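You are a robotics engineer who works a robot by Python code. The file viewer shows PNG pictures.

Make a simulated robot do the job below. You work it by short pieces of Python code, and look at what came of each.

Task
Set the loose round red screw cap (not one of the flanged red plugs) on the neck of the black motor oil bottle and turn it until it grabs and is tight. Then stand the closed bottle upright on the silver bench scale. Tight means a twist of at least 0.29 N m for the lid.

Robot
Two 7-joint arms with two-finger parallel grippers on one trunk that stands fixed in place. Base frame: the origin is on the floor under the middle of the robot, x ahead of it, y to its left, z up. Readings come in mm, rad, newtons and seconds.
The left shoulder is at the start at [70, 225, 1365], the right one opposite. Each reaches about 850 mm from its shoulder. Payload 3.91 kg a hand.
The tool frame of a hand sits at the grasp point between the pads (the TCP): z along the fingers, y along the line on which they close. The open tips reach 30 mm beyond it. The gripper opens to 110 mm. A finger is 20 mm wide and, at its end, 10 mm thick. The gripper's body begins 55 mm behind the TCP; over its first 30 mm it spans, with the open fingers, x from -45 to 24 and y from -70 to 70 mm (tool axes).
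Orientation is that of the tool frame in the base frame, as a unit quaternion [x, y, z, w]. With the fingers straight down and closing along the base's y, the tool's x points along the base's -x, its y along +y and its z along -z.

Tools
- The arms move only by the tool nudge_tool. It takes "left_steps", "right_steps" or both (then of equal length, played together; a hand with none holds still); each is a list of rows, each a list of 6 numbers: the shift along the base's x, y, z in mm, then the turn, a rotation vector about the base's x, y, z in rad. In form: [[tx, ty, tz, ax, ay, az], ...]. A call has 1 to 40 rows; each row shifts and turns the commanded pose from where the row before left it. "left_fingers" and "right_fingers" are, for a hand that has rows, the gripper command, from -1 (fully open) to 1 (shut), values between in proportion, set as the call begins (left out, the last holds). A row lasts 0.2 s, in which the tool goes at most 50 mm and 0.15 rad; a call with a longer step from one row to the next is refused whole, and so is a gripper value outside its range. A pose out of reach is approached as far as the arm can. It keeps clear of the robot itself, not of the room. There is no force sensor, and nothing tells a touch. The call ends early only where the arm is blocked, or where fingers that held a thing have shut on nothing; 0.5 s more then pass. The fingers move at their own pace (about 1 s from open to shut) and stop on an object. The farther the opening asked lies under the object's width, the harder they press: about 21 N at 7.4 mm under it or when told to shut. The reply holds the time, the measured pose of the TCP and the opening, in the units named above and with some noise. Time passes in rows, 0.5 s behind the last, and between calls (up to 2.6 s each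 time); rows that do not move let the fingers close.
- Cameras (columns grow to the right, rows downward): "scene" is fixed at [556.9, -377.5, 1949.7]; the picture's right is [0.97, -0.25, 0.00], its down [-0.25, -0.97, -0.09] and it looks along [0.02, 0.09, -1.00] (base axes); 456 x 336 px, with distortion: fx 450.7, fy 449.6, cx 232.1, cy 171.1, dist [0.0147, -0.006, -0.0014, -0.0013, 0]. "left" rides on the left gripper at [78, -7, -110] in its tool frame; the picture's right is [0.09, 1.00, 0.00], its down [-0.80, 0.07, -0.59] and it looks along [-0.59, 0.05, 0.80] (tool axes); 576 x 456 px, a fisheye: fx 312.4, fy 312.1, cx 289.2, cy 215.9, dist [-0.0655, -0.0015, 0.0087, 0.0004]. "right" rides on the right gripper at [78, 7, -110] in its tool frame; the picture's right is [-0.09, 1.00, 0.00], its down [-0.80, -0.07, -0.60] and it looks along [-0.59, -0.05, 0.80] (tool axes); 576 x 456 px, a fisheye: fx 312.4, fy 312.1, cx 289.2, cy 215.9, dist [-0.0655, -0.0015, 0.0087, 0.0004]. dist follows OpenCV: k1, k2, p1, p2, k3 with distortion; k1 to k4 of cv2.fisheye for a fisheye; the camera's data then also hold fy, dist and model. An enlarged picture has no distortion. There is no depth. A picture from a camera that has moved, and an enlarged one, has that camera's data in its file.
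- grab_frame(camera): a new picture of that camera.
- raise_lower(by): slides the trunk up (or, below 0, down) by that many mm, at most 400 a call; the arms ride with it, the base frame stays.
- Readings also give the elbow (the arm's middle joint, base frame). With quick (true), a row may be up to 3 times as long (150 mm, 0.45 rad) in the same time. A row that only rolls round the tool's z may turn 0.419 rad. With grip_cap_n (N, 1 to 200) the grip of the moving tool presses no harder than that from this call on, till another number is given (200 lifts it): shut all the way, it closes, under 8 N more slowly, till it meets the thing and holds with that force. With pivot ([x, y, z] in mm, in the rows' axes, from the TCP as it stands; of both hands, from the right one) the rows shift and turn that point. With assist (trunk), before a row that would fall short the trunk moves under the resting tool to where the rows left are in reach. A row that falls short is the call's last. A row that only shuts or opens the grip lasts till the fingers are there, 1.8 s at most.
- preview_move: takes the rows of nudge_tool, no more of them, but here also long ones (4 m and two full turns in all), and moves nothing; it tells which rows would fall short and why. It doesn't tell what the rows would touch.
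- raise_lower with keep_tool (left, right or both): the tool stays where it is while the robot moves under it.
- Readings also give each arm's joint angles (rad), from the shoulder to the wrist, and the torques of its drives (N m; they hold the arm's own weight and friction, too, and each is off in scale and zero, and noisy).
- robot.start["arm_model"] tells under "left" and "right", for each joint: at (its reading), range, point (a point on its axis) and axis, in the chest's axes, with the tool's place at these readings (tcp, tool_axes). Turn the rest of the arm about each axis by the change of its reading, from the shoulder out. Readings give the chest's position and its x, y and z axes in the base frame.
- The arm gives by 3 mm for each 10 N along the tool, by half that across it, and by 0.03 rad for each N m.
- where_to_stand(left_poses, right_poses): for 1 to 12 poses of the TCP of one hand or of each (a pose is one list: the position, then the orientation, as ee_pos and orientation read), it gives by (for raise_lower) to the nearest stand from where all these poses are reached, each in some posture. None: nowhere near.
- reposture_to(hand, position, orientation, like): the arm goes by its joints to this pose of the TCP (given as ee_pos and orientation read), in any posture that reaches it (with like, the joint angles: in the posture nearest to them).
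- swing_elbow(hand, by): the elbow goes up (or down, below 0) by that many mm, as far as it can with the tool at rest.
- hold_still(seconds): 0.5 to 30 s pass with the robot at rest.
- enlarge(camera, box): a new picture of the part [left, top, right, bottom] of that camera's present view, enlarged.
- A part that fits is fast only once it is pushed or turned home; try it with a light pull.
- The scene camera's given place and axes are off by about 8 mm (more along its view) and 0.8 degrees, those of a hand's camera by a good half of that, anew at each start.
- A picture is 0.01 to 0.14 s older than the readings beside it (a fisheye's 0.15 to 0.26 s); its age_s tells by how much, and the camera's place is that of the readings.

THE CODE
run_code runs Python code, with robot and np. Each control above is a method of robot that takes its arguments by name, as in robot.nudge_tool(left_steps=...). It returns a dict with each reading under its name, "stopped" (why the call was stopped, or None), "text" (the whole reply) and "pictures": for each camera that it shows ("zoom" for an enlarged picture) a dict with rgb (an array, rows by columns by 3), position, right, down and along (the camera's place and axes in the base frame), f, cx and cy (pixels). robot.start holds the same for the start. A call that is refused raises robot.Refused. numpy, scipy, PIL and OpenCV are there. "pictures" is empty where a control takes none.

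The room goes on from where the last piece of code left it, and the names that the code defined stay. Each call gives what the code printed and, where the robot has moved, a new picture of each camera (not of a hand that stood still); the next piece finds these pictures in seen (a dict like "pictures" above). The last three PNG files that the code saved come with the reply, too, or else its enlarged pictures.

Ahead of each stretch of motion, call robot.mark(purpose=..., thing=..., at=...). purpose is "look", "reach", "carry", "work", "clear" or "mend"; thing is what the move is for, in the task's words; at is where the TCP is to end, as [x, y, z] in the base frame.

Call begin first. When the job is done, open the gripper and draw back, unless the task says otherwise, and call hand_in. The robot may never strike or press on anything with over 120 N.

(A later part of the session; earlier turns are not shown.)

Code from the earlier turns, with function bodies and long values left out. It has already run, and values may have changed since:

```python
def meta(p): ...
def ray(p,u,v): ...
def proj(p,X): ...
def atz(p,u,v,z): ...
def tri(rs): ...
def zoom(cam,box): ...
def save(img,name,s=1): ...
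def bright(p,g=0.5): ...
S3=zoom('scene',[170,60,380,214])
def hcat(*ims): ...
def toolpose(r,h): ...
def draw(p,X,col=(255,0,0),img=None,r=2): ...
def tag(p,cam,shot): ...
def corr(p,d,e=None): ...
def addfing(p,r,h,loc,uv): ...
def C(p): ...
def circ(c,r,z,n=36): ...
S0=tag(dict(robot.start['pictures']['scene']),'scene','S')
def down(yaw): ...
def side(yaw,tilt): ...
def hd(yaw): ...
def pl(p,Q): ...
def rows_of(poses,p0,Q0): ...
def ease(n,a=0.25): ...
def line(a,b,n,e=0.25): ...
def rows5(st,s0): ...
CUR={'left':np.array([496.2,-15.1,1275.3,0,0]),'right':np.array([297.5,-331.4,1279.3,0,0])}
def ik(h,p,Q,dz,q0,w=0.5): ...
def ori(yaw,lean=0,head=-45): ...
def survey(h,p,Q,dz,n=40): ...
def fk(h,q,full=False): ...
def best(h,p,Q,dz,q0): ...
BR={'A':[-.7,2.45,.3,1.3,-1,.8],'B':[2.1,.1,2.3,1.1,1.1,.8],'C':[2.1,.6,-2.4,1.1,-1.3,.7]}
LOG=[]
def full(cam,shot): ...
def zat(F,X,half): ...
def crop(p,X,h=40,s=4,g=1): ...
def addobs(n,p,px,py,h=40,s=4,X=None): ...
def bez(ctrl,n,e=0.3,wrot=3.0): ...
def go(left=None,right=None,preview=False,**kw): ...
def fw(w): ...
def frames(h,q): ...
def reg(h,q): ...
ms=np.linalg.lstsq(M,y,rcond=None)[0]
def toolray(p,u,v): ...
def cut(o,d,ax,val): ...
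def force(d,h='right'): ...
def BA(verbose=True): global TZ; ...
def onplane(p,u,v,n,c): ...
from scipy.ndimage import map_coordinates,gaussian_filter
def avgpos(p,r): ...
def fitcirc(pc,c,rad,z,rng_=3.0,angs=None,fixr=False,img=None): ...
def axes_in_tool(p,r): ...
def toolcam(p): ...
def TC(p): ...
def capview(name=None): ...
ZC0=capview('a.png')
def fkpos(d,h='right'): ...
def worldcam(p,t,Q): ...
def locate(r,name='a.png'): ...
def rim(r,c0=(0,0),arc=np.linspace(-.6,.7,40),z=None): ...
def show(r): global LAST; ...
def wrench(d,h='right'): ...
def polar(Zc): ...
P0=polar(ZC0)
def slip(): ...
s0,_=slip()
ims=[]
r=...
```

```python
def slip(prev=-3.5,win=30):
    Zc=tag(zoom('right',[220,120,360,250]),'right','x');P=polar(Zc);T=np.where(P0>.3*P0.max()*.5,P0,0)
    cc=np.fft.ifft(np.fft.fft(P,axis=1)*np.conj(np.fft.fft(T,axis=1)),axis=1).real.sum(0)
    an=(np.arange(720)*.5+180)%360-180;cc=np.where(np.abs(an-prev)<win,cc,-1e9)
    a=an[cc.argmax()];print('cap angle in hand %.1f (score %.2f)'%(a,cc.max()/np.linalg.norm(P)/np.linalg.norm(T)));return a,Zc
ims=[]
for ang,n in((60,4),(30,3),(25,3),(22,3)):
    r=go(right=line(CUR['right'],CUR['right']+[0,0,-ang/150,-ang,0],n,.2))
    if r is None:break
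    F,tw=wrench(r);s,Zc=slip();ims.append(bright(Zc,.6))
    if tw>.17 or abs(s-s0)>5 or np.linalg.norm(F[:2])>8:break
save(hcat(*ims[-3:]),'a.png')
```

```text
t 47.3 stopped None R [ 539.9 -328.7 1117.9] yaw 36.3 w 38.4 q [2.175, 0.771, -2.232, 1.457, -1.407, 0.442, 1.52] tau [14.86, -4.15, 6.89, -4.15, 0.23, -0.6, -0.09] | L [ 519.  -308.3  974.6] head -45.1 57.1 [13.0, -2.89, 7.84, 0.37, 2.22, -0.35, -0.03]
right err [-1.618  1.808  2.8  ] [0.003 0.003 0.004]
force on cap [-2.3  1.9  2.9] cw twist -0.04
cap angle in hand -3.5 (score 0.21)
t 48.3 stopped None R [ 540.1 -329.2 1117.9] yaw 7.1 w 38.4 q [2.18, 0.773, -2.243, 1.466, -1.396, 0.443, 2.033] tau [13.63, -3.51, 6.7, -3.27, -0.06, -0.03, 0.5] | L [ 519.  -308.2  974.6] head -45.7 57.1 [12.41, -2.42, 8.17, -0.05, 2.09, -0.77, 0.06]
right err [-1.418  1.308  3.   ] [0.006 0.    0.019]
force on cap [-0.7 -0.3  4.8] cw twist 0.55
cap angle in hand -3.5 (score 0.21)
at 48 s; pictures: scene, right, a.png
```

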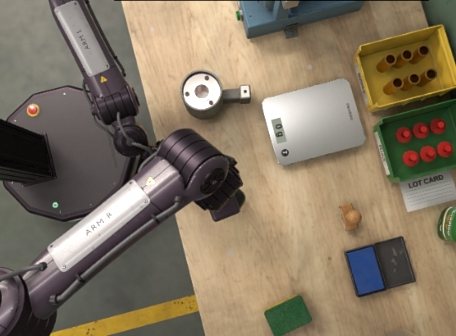

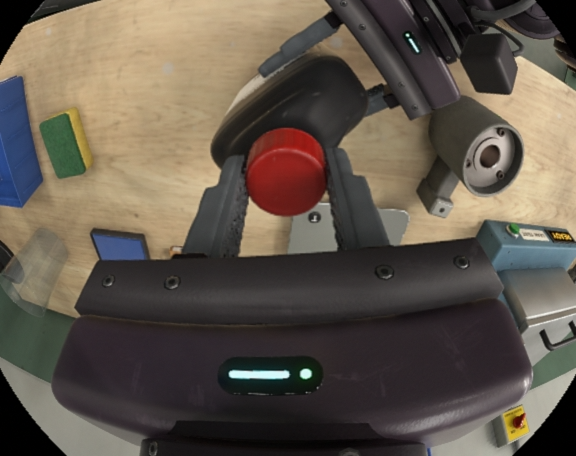

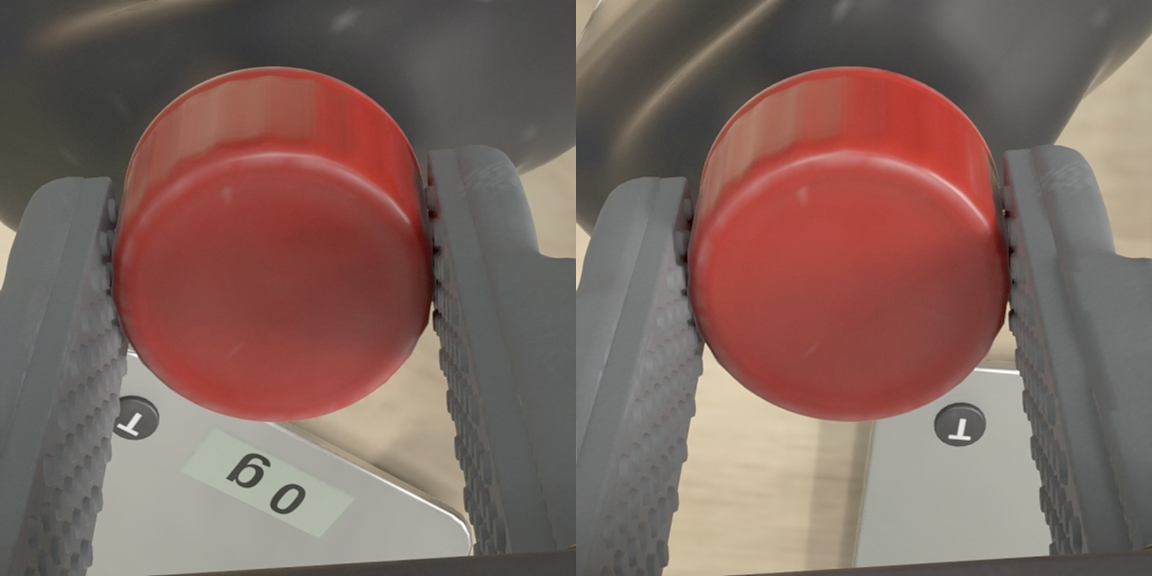

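```python
def go(left=None,right=None,preview=False,**kw):
    a={}
    for h,st in(('left',left),('right',right)):
        if st is not None: a[h+'_steps']=rows_of([(s[:3],ori(*s[3:])) for s in st],CUR[h][:3],ori(*CUR[h][3:]))
    pv=robot.preview_move(**a)['text']
    if preview or 'every row is in reach' not in pv: print('PREVIEW:',pv);return None
    r=robot.nudge_tool(**a,**kw);show(r)
    for h,st in(('left',left),('right',right)):
        if st is not None:
            CUR[h]=np.array(st[-1],float);t,Q=toolpose(r,h)
            print(h,'err',t-CUR[h][:3],(Q*ori(*CUR[h][3:]).inv()).as_rotvec())
    return r
print(CUR)
CUR['right']=np.r_[CUR['right'][:5],CUR['right'][3]]
def capgrip(c,yaw,lean,zc=21): return np.r_[np.array(c)-zc*ori(yaw,lean,yaw).apply([0,0,1]),yaw,lean,yaw]
cc=np.r_[CUR['right'][:2],1095.];Y=CUR['right'][3]
SCL=np.array([810,-221,0.])
for lean in(33,38,43):
    st=[capgrip(cc,Y,lean*s) for s in ease(7)]
    st+=[capgrip(c,Y,lean) for c in line(cc,cc+[0,0,40],3)+line(cc+[0,0,40],SCL+[0,0,1135],12)+line(SCL+[0,0,1135],SCL+[0,0,1108],3)]
    print(lean,[best('right',s[:3],ori(*s[3:]),-70,np.array(BR['C']))[0] for s in(st[6],st[9],st[-4],st[-1])]);go(right=st,preview=True)
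FS=full('scene','S');Zs=tag(zoom('scene',[245,65,385,180]),'scene','S')
th=np.linspace(0,2*np.pi,60);sq=lambda v:np.sign(v)*np.abs(v)**.4
foot=SCL+[0,0,895]+np.outer(58*sq(np.cos(th)),hd(-45))+np.outer(29*sq(np.sin(th)),hd(45))
save(draw(C(Zs),foot,(255,0,0),r=1),'a.png',2)
Zl=avgpos(tag(zoom('left',[0,70,170,240]),'left','x'),LAST)
crn=lambda z:[atz(C(S3),u/2,v/2,z) for u,v in[(438,258),(479,249),(507,351),(465,361)]]
im=draw(C(Zl),crn(895),(255,0,0),r=2);save(draw(C(Zl),crn(890),(0,0,255),img=im,r=2),'b.png',1.7)
```

```text
{'left': array([ 520.908, -310.908,  975.   , -225.   ,   70.   ]), 'right': array([ 541.518, -330.508, 1114.9  ,    6.   ,    0.   ])}
33 [0.42, 0.35, 0.41, 0.44]
PREVIEW: every row is in reach
38 [None, None, 0.58, 0.61]
PREVIEW: every row is in reach
43 [None, None, 0.66, 0.69]
PREVIEW: every row is in reach
at 48 s; pictures: scene, a.png, b.png
```

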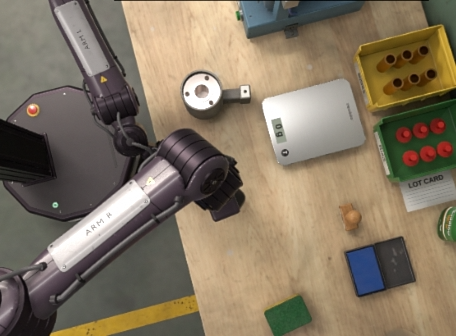

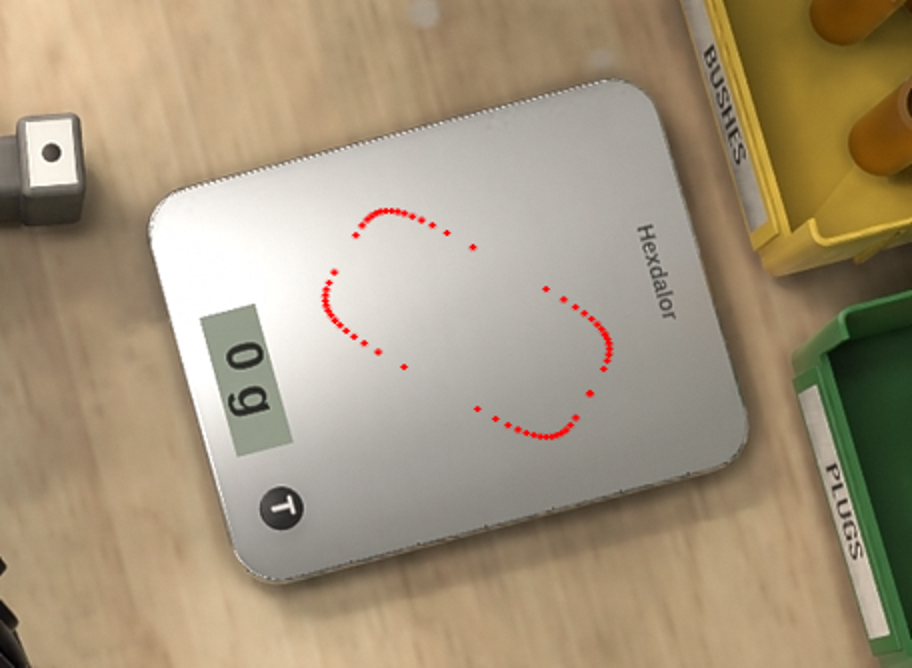

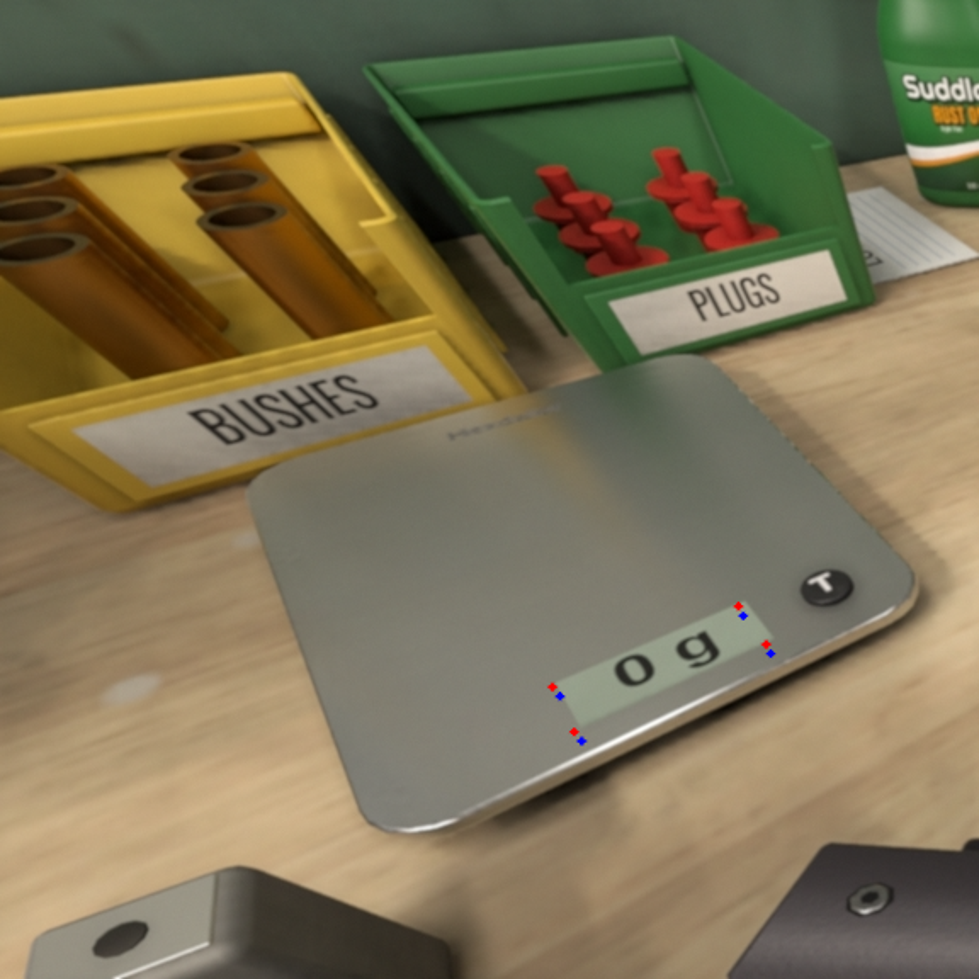

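```python
LEAN=34;SCL=np.array([806,-221,0.])
cc=np.r_[CUR['right'][:2]+[.3,0],1094.5]
st=[CUR['right']+[0,0,1.5,0,0,0]]*2+[capgrip(cc+[0,0,1-s],Y,LEAN*s) for s in ease(6)]
robot.mark(purpose='reach',thing='closed motor oil bottle',at=st[-1][:3].tolist())
r=go(right=st,right_fingers=fw(54));wrench(r)
tR,QR=toolpose(r,'right')
Zc=avgpos(tag(zoom('right',[210,110,370,260]),'right','x'),r)
NC=np.array([540.5,-329.8,0])
X=np.concatenate([circ(NC,19.5,1083),circ(NC,18.9,1102.6)])
save(draw(worldcam(Zc,tR,QR),X,(0,255,0),img=bright(Zc,.6),r=1),'a.png',1.6);print(QR.inv().apply(NC+[0,0,1094]-tR))
```

```text
t 50.9 stopped None R [ 530.9 -332.6 1111.6] yaw 5.9 w 54.3 q [2.213, 1.328, -2.145, 2.032, -1.049, -0.175, 2.124] tau [10.28, -5.81, 9.03, -1.96, 1.0, -0.16, -0.05] | L [ 518.9 -308.4  974.6] head -45.2 57.1 [12.65, -3.02, 7.32, -0.19, 2.24, -0.62, -0.05]
right err [ 0.761 -0.864 -0.31 ] [ 0.    -0.002 -0.002]
force on cap [-1.5 -0.3  0.5] cw twist 0.00
[ 1.727  1.804 20.088]
at 51 s; pictures: scene, right, a.png
```

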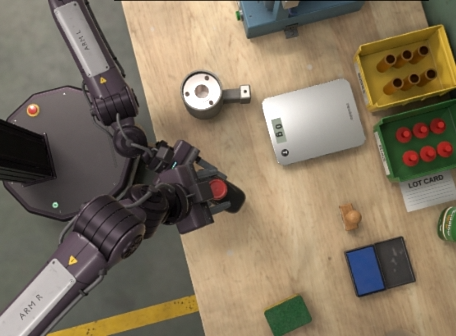

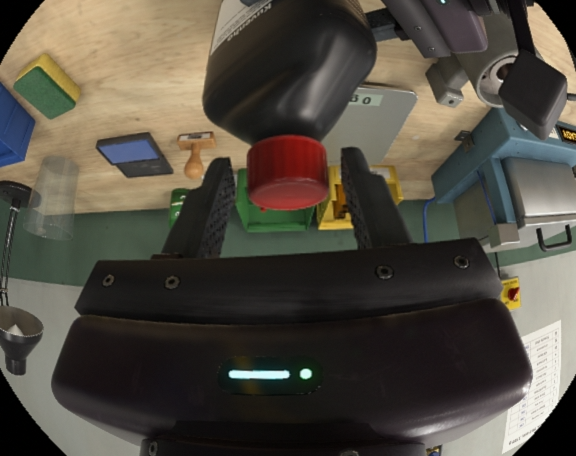

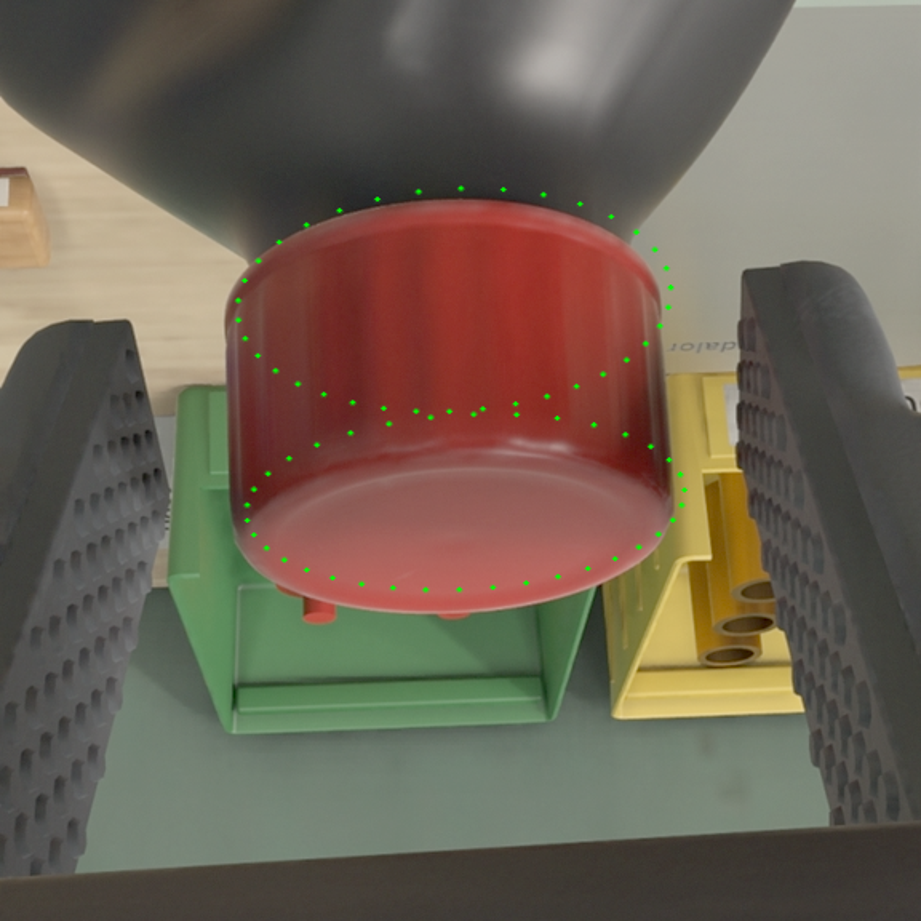

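```python
cc=cc+[-.7,.7,0]
r=go(right=[capgrip(cc,Y,LEAN)]*4,left=[CUR['left']]*4,right_fingers=1,left_fingers=fw(100));wrench(r)
assert r['left_gripper_width']>90 and 36<r['right_gripper_width']<40
ZGRIP=r['right_ee_pos'][2]
Zb=tag(zoom('right',[190,20,390,240]),'right','x')
l=CUR['left'];l2=l.copy();l2[:3]-=125*ori(135,70).apply([0,0,1])
robot.mark(purpose='carry',thing='closed motor oil bottle',at=capgrip(SCL+[0,0,1112],Y,LEAN)[:3].tolist())
r=go(left=line(l,l2,8),right=[capgrip(c,Y,LEAN) for c in [cc]*2+line(cc,cc+[0,0,22],6)]);wrench(r)
Zb2=tag(zoom('right',[190,20,390,240]),'right','x')
save(hcat(bright(Zb,.6),bright(Zb2,.6)),'a.png')
```

```text
t 52.5 stopped None R [ 529.  -331.4 1110.9] yaw 5.8 w 38.3 q [2.211, 1.33, -2.145, 2.033, -1.049, -0.171, 2.124] tau [10.39, -5.62, 8.41, -2.04, 0.74, -0.29, 0.0] | L [ 519.1 -308.   976.6] head -44.9 100.2 [12.51, -3.46, 7.76, 0.2, 2.06, -0.52, -0.2]
left err [-1.808  2.908  1.6  ] [0.005 0.003 0.001]
right err [-0.439 -0.364 -1.01 ] [ 0.002 -0.002 -0.002]
force on cap [-1.3  0.4  1.1] cw twist 0.05
t 55.1 stopped None R [ 528.2 -330.7 1134.5] yaw 5.7 w 38.3 q [2.244, 1.326, -2.103, 2.033, -1.117, -0.133, 2.147] tau [14.74, -6.66, 12.59, -2.38, 2.0, -0.74, -0.05] | L [ 437.3 -223.3 1018.4] head -45.1 100.2 [11.06, -0.94, 8.04, 0.72, 1.89, -0.44, -0.24]
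left err [-0.55   4.55   0.647] [ 0.004  0.003 -0.002]
right err [-1.239  0.336  0.59 ] [ 0.002  0.004 -0.004]
force on cap [-0.7 -0.2 -9. ] cw twist 0.00
at 55 s; pictures: scene, right, left, a.png
```

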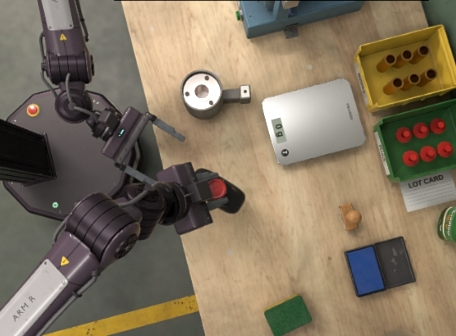

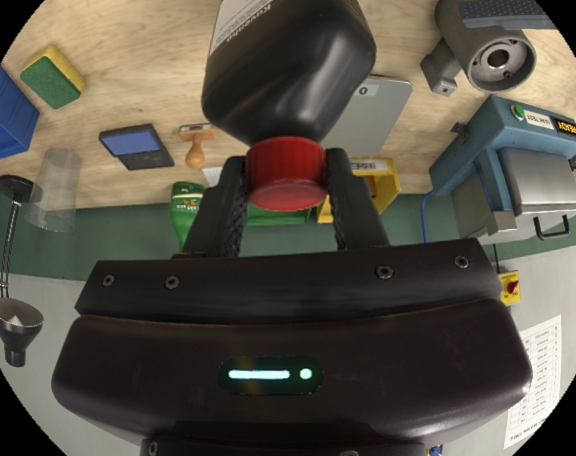

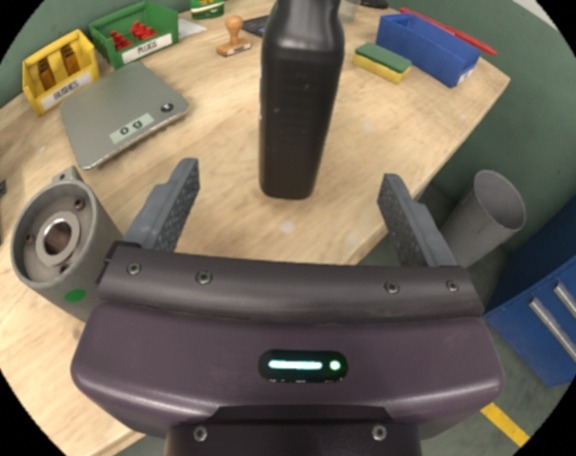

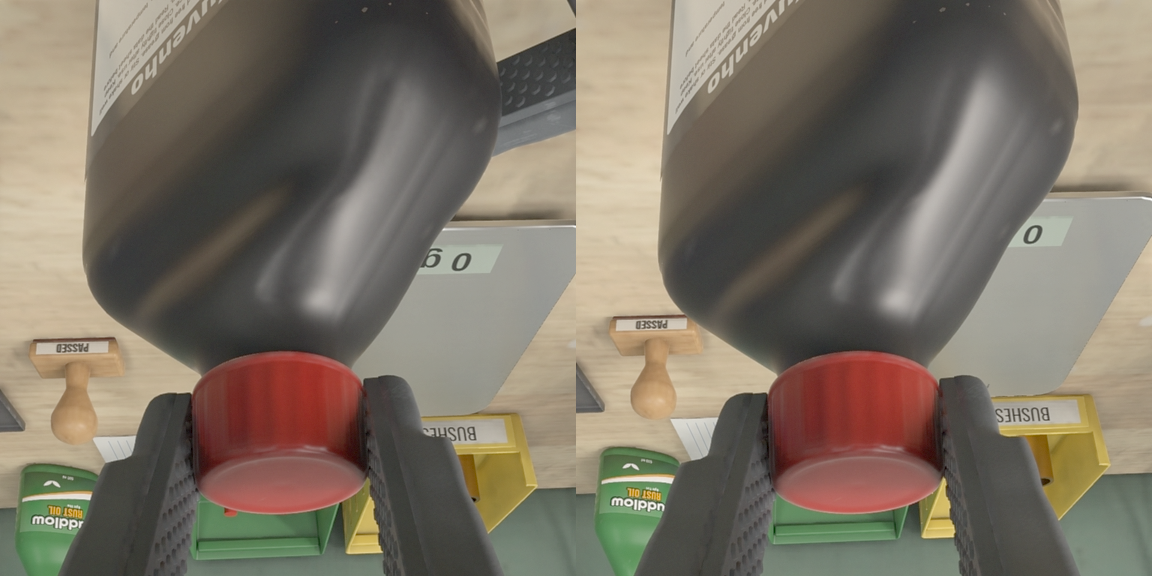

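```python
a=cc+[0,0,22];b=SCL+[0,0,cc[2]+21]
path=bez([a,a+[25,10,35],a+(b-a)*.6+[0,0,30],b+[0,0,38],b+[0,0,35],b],20,.3)
print((np.array(path)-[0,0,cc[2]]).round())
r=go(right=[capgrip(c,Y,LEAN) for c in path]);wrench(r)
Zb2=tag(zoom('right',[190,20,390,240]),'right','x')
save(hcat(bright(Zb2,.6),bright(zoom('left',[40,0,220,180]),.7)),'a.png',1.4)
```

```text
[[ 542. -329.   23.]
 [ 546. -328.   27.]
 [ 553. -325.   32.]
 [ 565. -320.   36.]
 [ 580. -314.   41.]
 [ 598. -306.   44.]
 [ 619. -298.   47.]
 [ 639. -290.   49.]
 [ 660. -281.   51.]
 [ 680. -273.   52.]
 [ 701. -264.   53.]
 [ 721. -256.   53.]
 [ 742. -247.   54.]
 [ 763. -239.   53.]
 [ 781. -231.   51.]
 [ 796. -225.   47.]
 [ 804. -222.   38.]
 [ 806. -221.   28.]
 [ 806. -221.   23.]
 [ 806. -221.   21.]]
t 60.1 stopped None R [ 794.4 -221.7 1133.5] yaw 5.8 w 38.3 q [1.841, 0.29, -2.098, 0.71, -0.881, 0.271, 2.077] tau [28.41, -0.96, 6.72, -6.67, 2.18, -0.67, -0.08] | L [ 437.6 -223.3 1018.3] head -45.0 100.2 [11.26, -1.29, 8.04, 1.03, 1.84, -0.45, -0.15]
right err [0.079 0.527 0.59 ] [ 0.002  0.    -0.002]
force on cap [-1.8  0.1 -8.4] cw twist -0.03
at 60 s; pictures: scene, right, a.png
```

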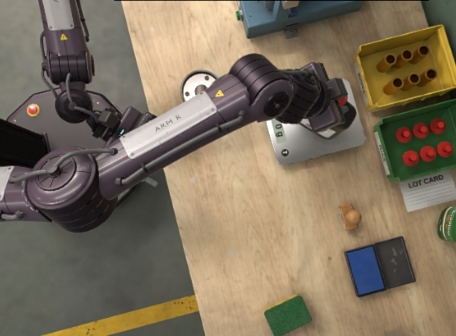

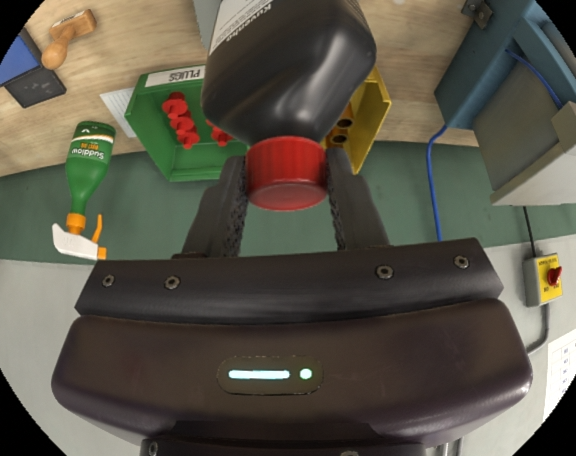

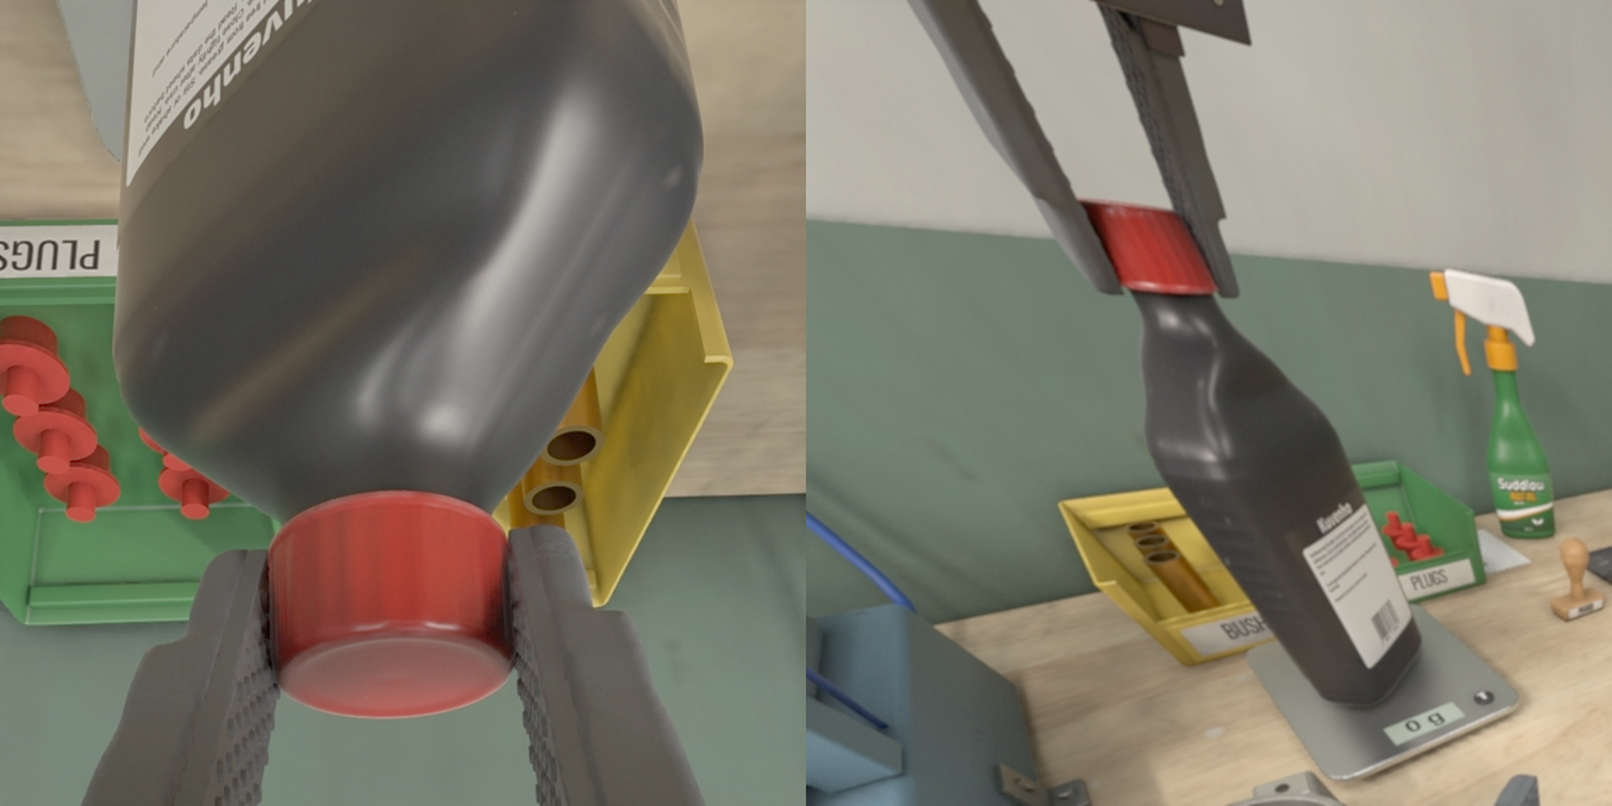

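```python
for dz in(7.5,3,3):
    r=go(right=line(CUR['right'],CUR['right']+[0,0,-dz,0,0,0],4 if dz>4 else 2));F,_=wrench(r)
    if F[2]>-4:break
save(bright(zoom('left',[50,50,200,180]),.7),'a.png',1.4)
```

```text
t 61.0 stopped None R [ 793.7 -220.8 1129.1] yaw 5.7 w 38.3 q [1.831, 0.291, -2.094, 0.71, -0.873, 0.26, 2.077] tau [22.81, -0.3, 5.82, -4.42, 1.37, -0.23, -0.11] | L [ 437.  -223.  1018.7] head -45.1 100.2 [10.82, -1.1, 8.38, 0.88, 1.8, -0.41, -0.21]
right err [-0.621  1.427  3.69 ] [ 0.003 -0.006 -0.003]
force on cap [-2.1 -0.5 -0.8] cw twist -0.06
at 61 s; pictures: scene, right, a.png
```

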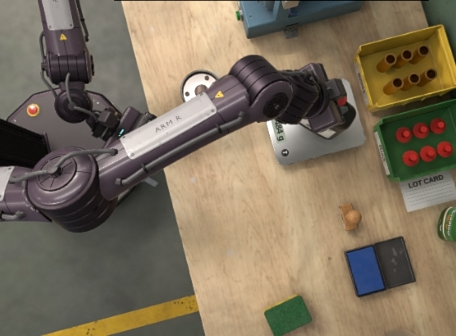

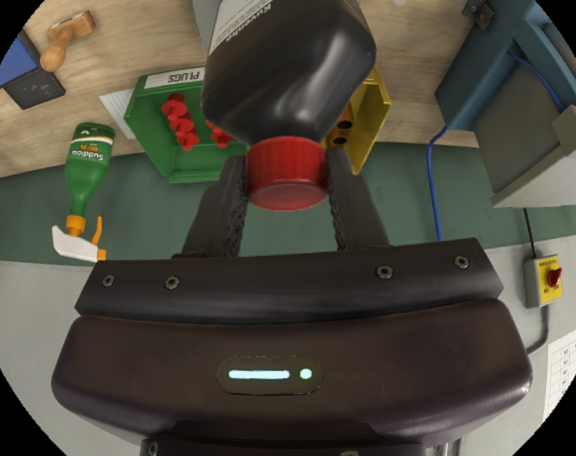

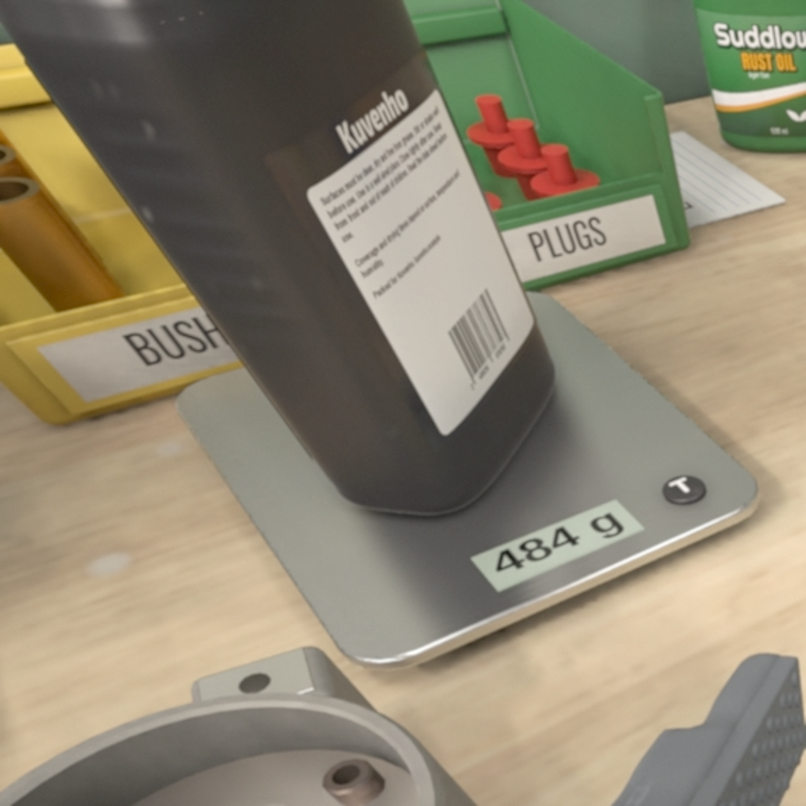

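```python
a=CUR['right'];zt_=ori(*a[3:]).apply([0,0,1])
end=a+np.r_[-110*hd(Y)+[0,0,75],0,0,0]
robot.mark(purpose='clear',thing='closed motor oil bottle',at=end[:3].tolist())
r=go(right=[a],right_fingers=-1)
assert r['right_gripper_width']>70
r=go(right=bez([a,a+np.r_[-70*zt_,0,0,0],end],8));wrench(r)
save(bright(zoom('left',[40,0,220,180]),.7),'a.png',1.4)
save(zoom('scene',[245,65,385,180])['rgb'],'b.png',1.8)
save(hcat(S0['rgb'],full('scene','S')['rgb']),'c.png',1.7)
```

```text
t 63.4 stopped None R [ 795.1 -220.7 1126. ] yaw 5.7 w 110.0 q [1.819, 0.281, -2.094, 0.688, -0.873, 0.271, 2.068] tau [22.0, -1.08, 4.97, -4.83, 1.08, -0.31, 0.0] | L [ 437.  -223.1 1018.6] head -45.1 100.2 [11.35, -1.12, 8.35, 0.69, 1.78, -0.55, -0.1]
right err [0.779 1.527 0.59 ] [ 0.002  0.002 -0.003]
t 65.5 stopped None R [ 682.7 -233.4 1201.1] yaw 5.7 w 110.0 q [2.107, 0.674, -1.998, 1.4, -1.066, 0.073, 2.232] tau [17.61, -2.56, 8.49, -3.26, 0.83, -0.28, -0.01] | L [ 437.3 -223.  1018.5] head -44.9 100.2 [11.76, -0.53, 8.57, 0.76, 1.9, -0.56, -0.16]
right err [-2.224  0.326  0.69 ] [ 0.002  0.002 -0.003]
force on cap [-0.7 -0.3 -0. ] cw twist 0.04
at 65 s; pictures: scene, right, a.png, b.png, c.png
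```

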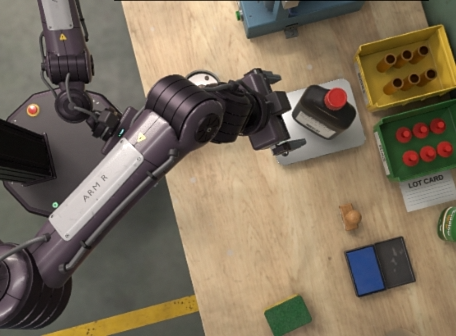

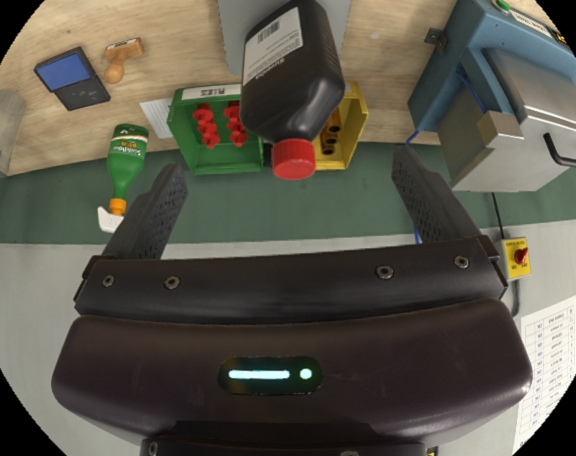

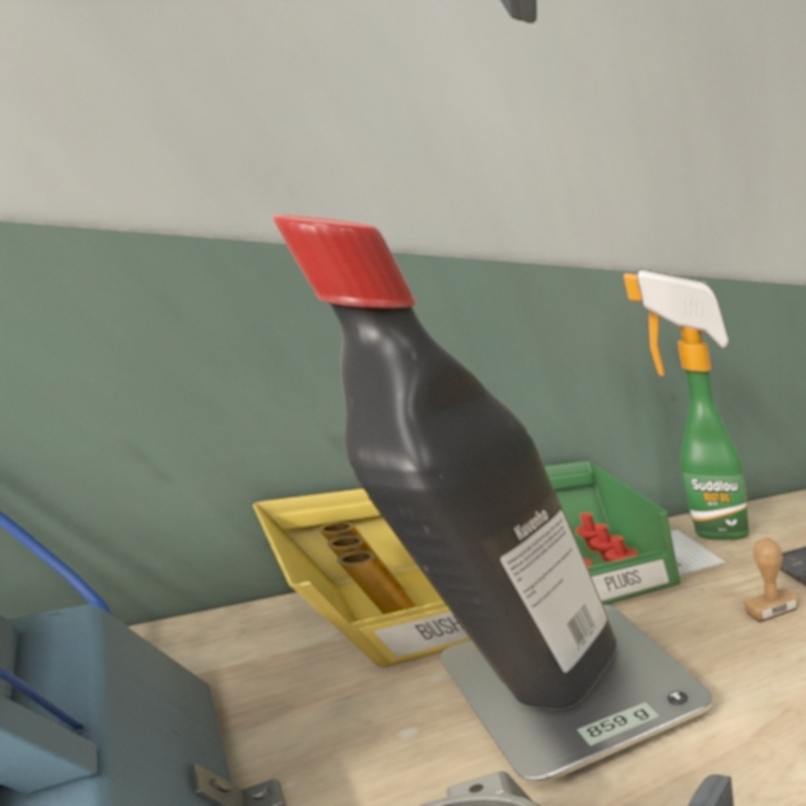

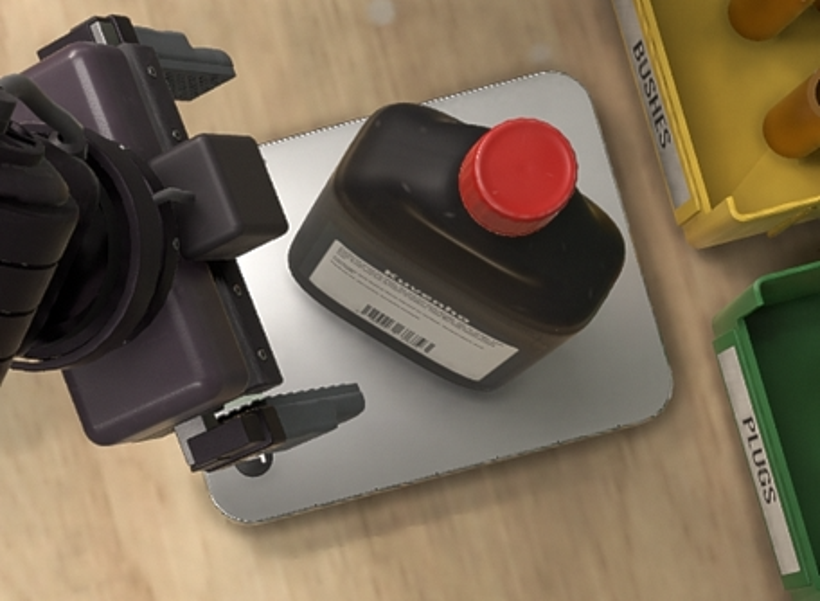

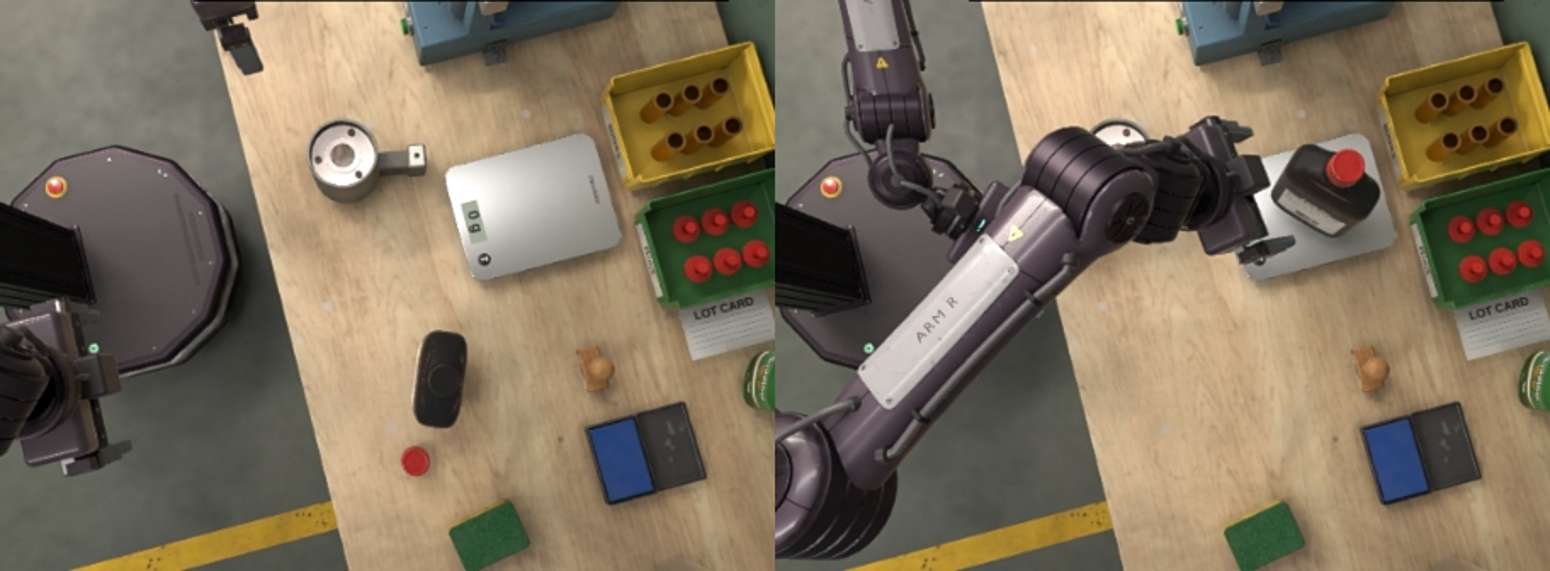

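Request:
hand_in()

```text
Handed in.
```

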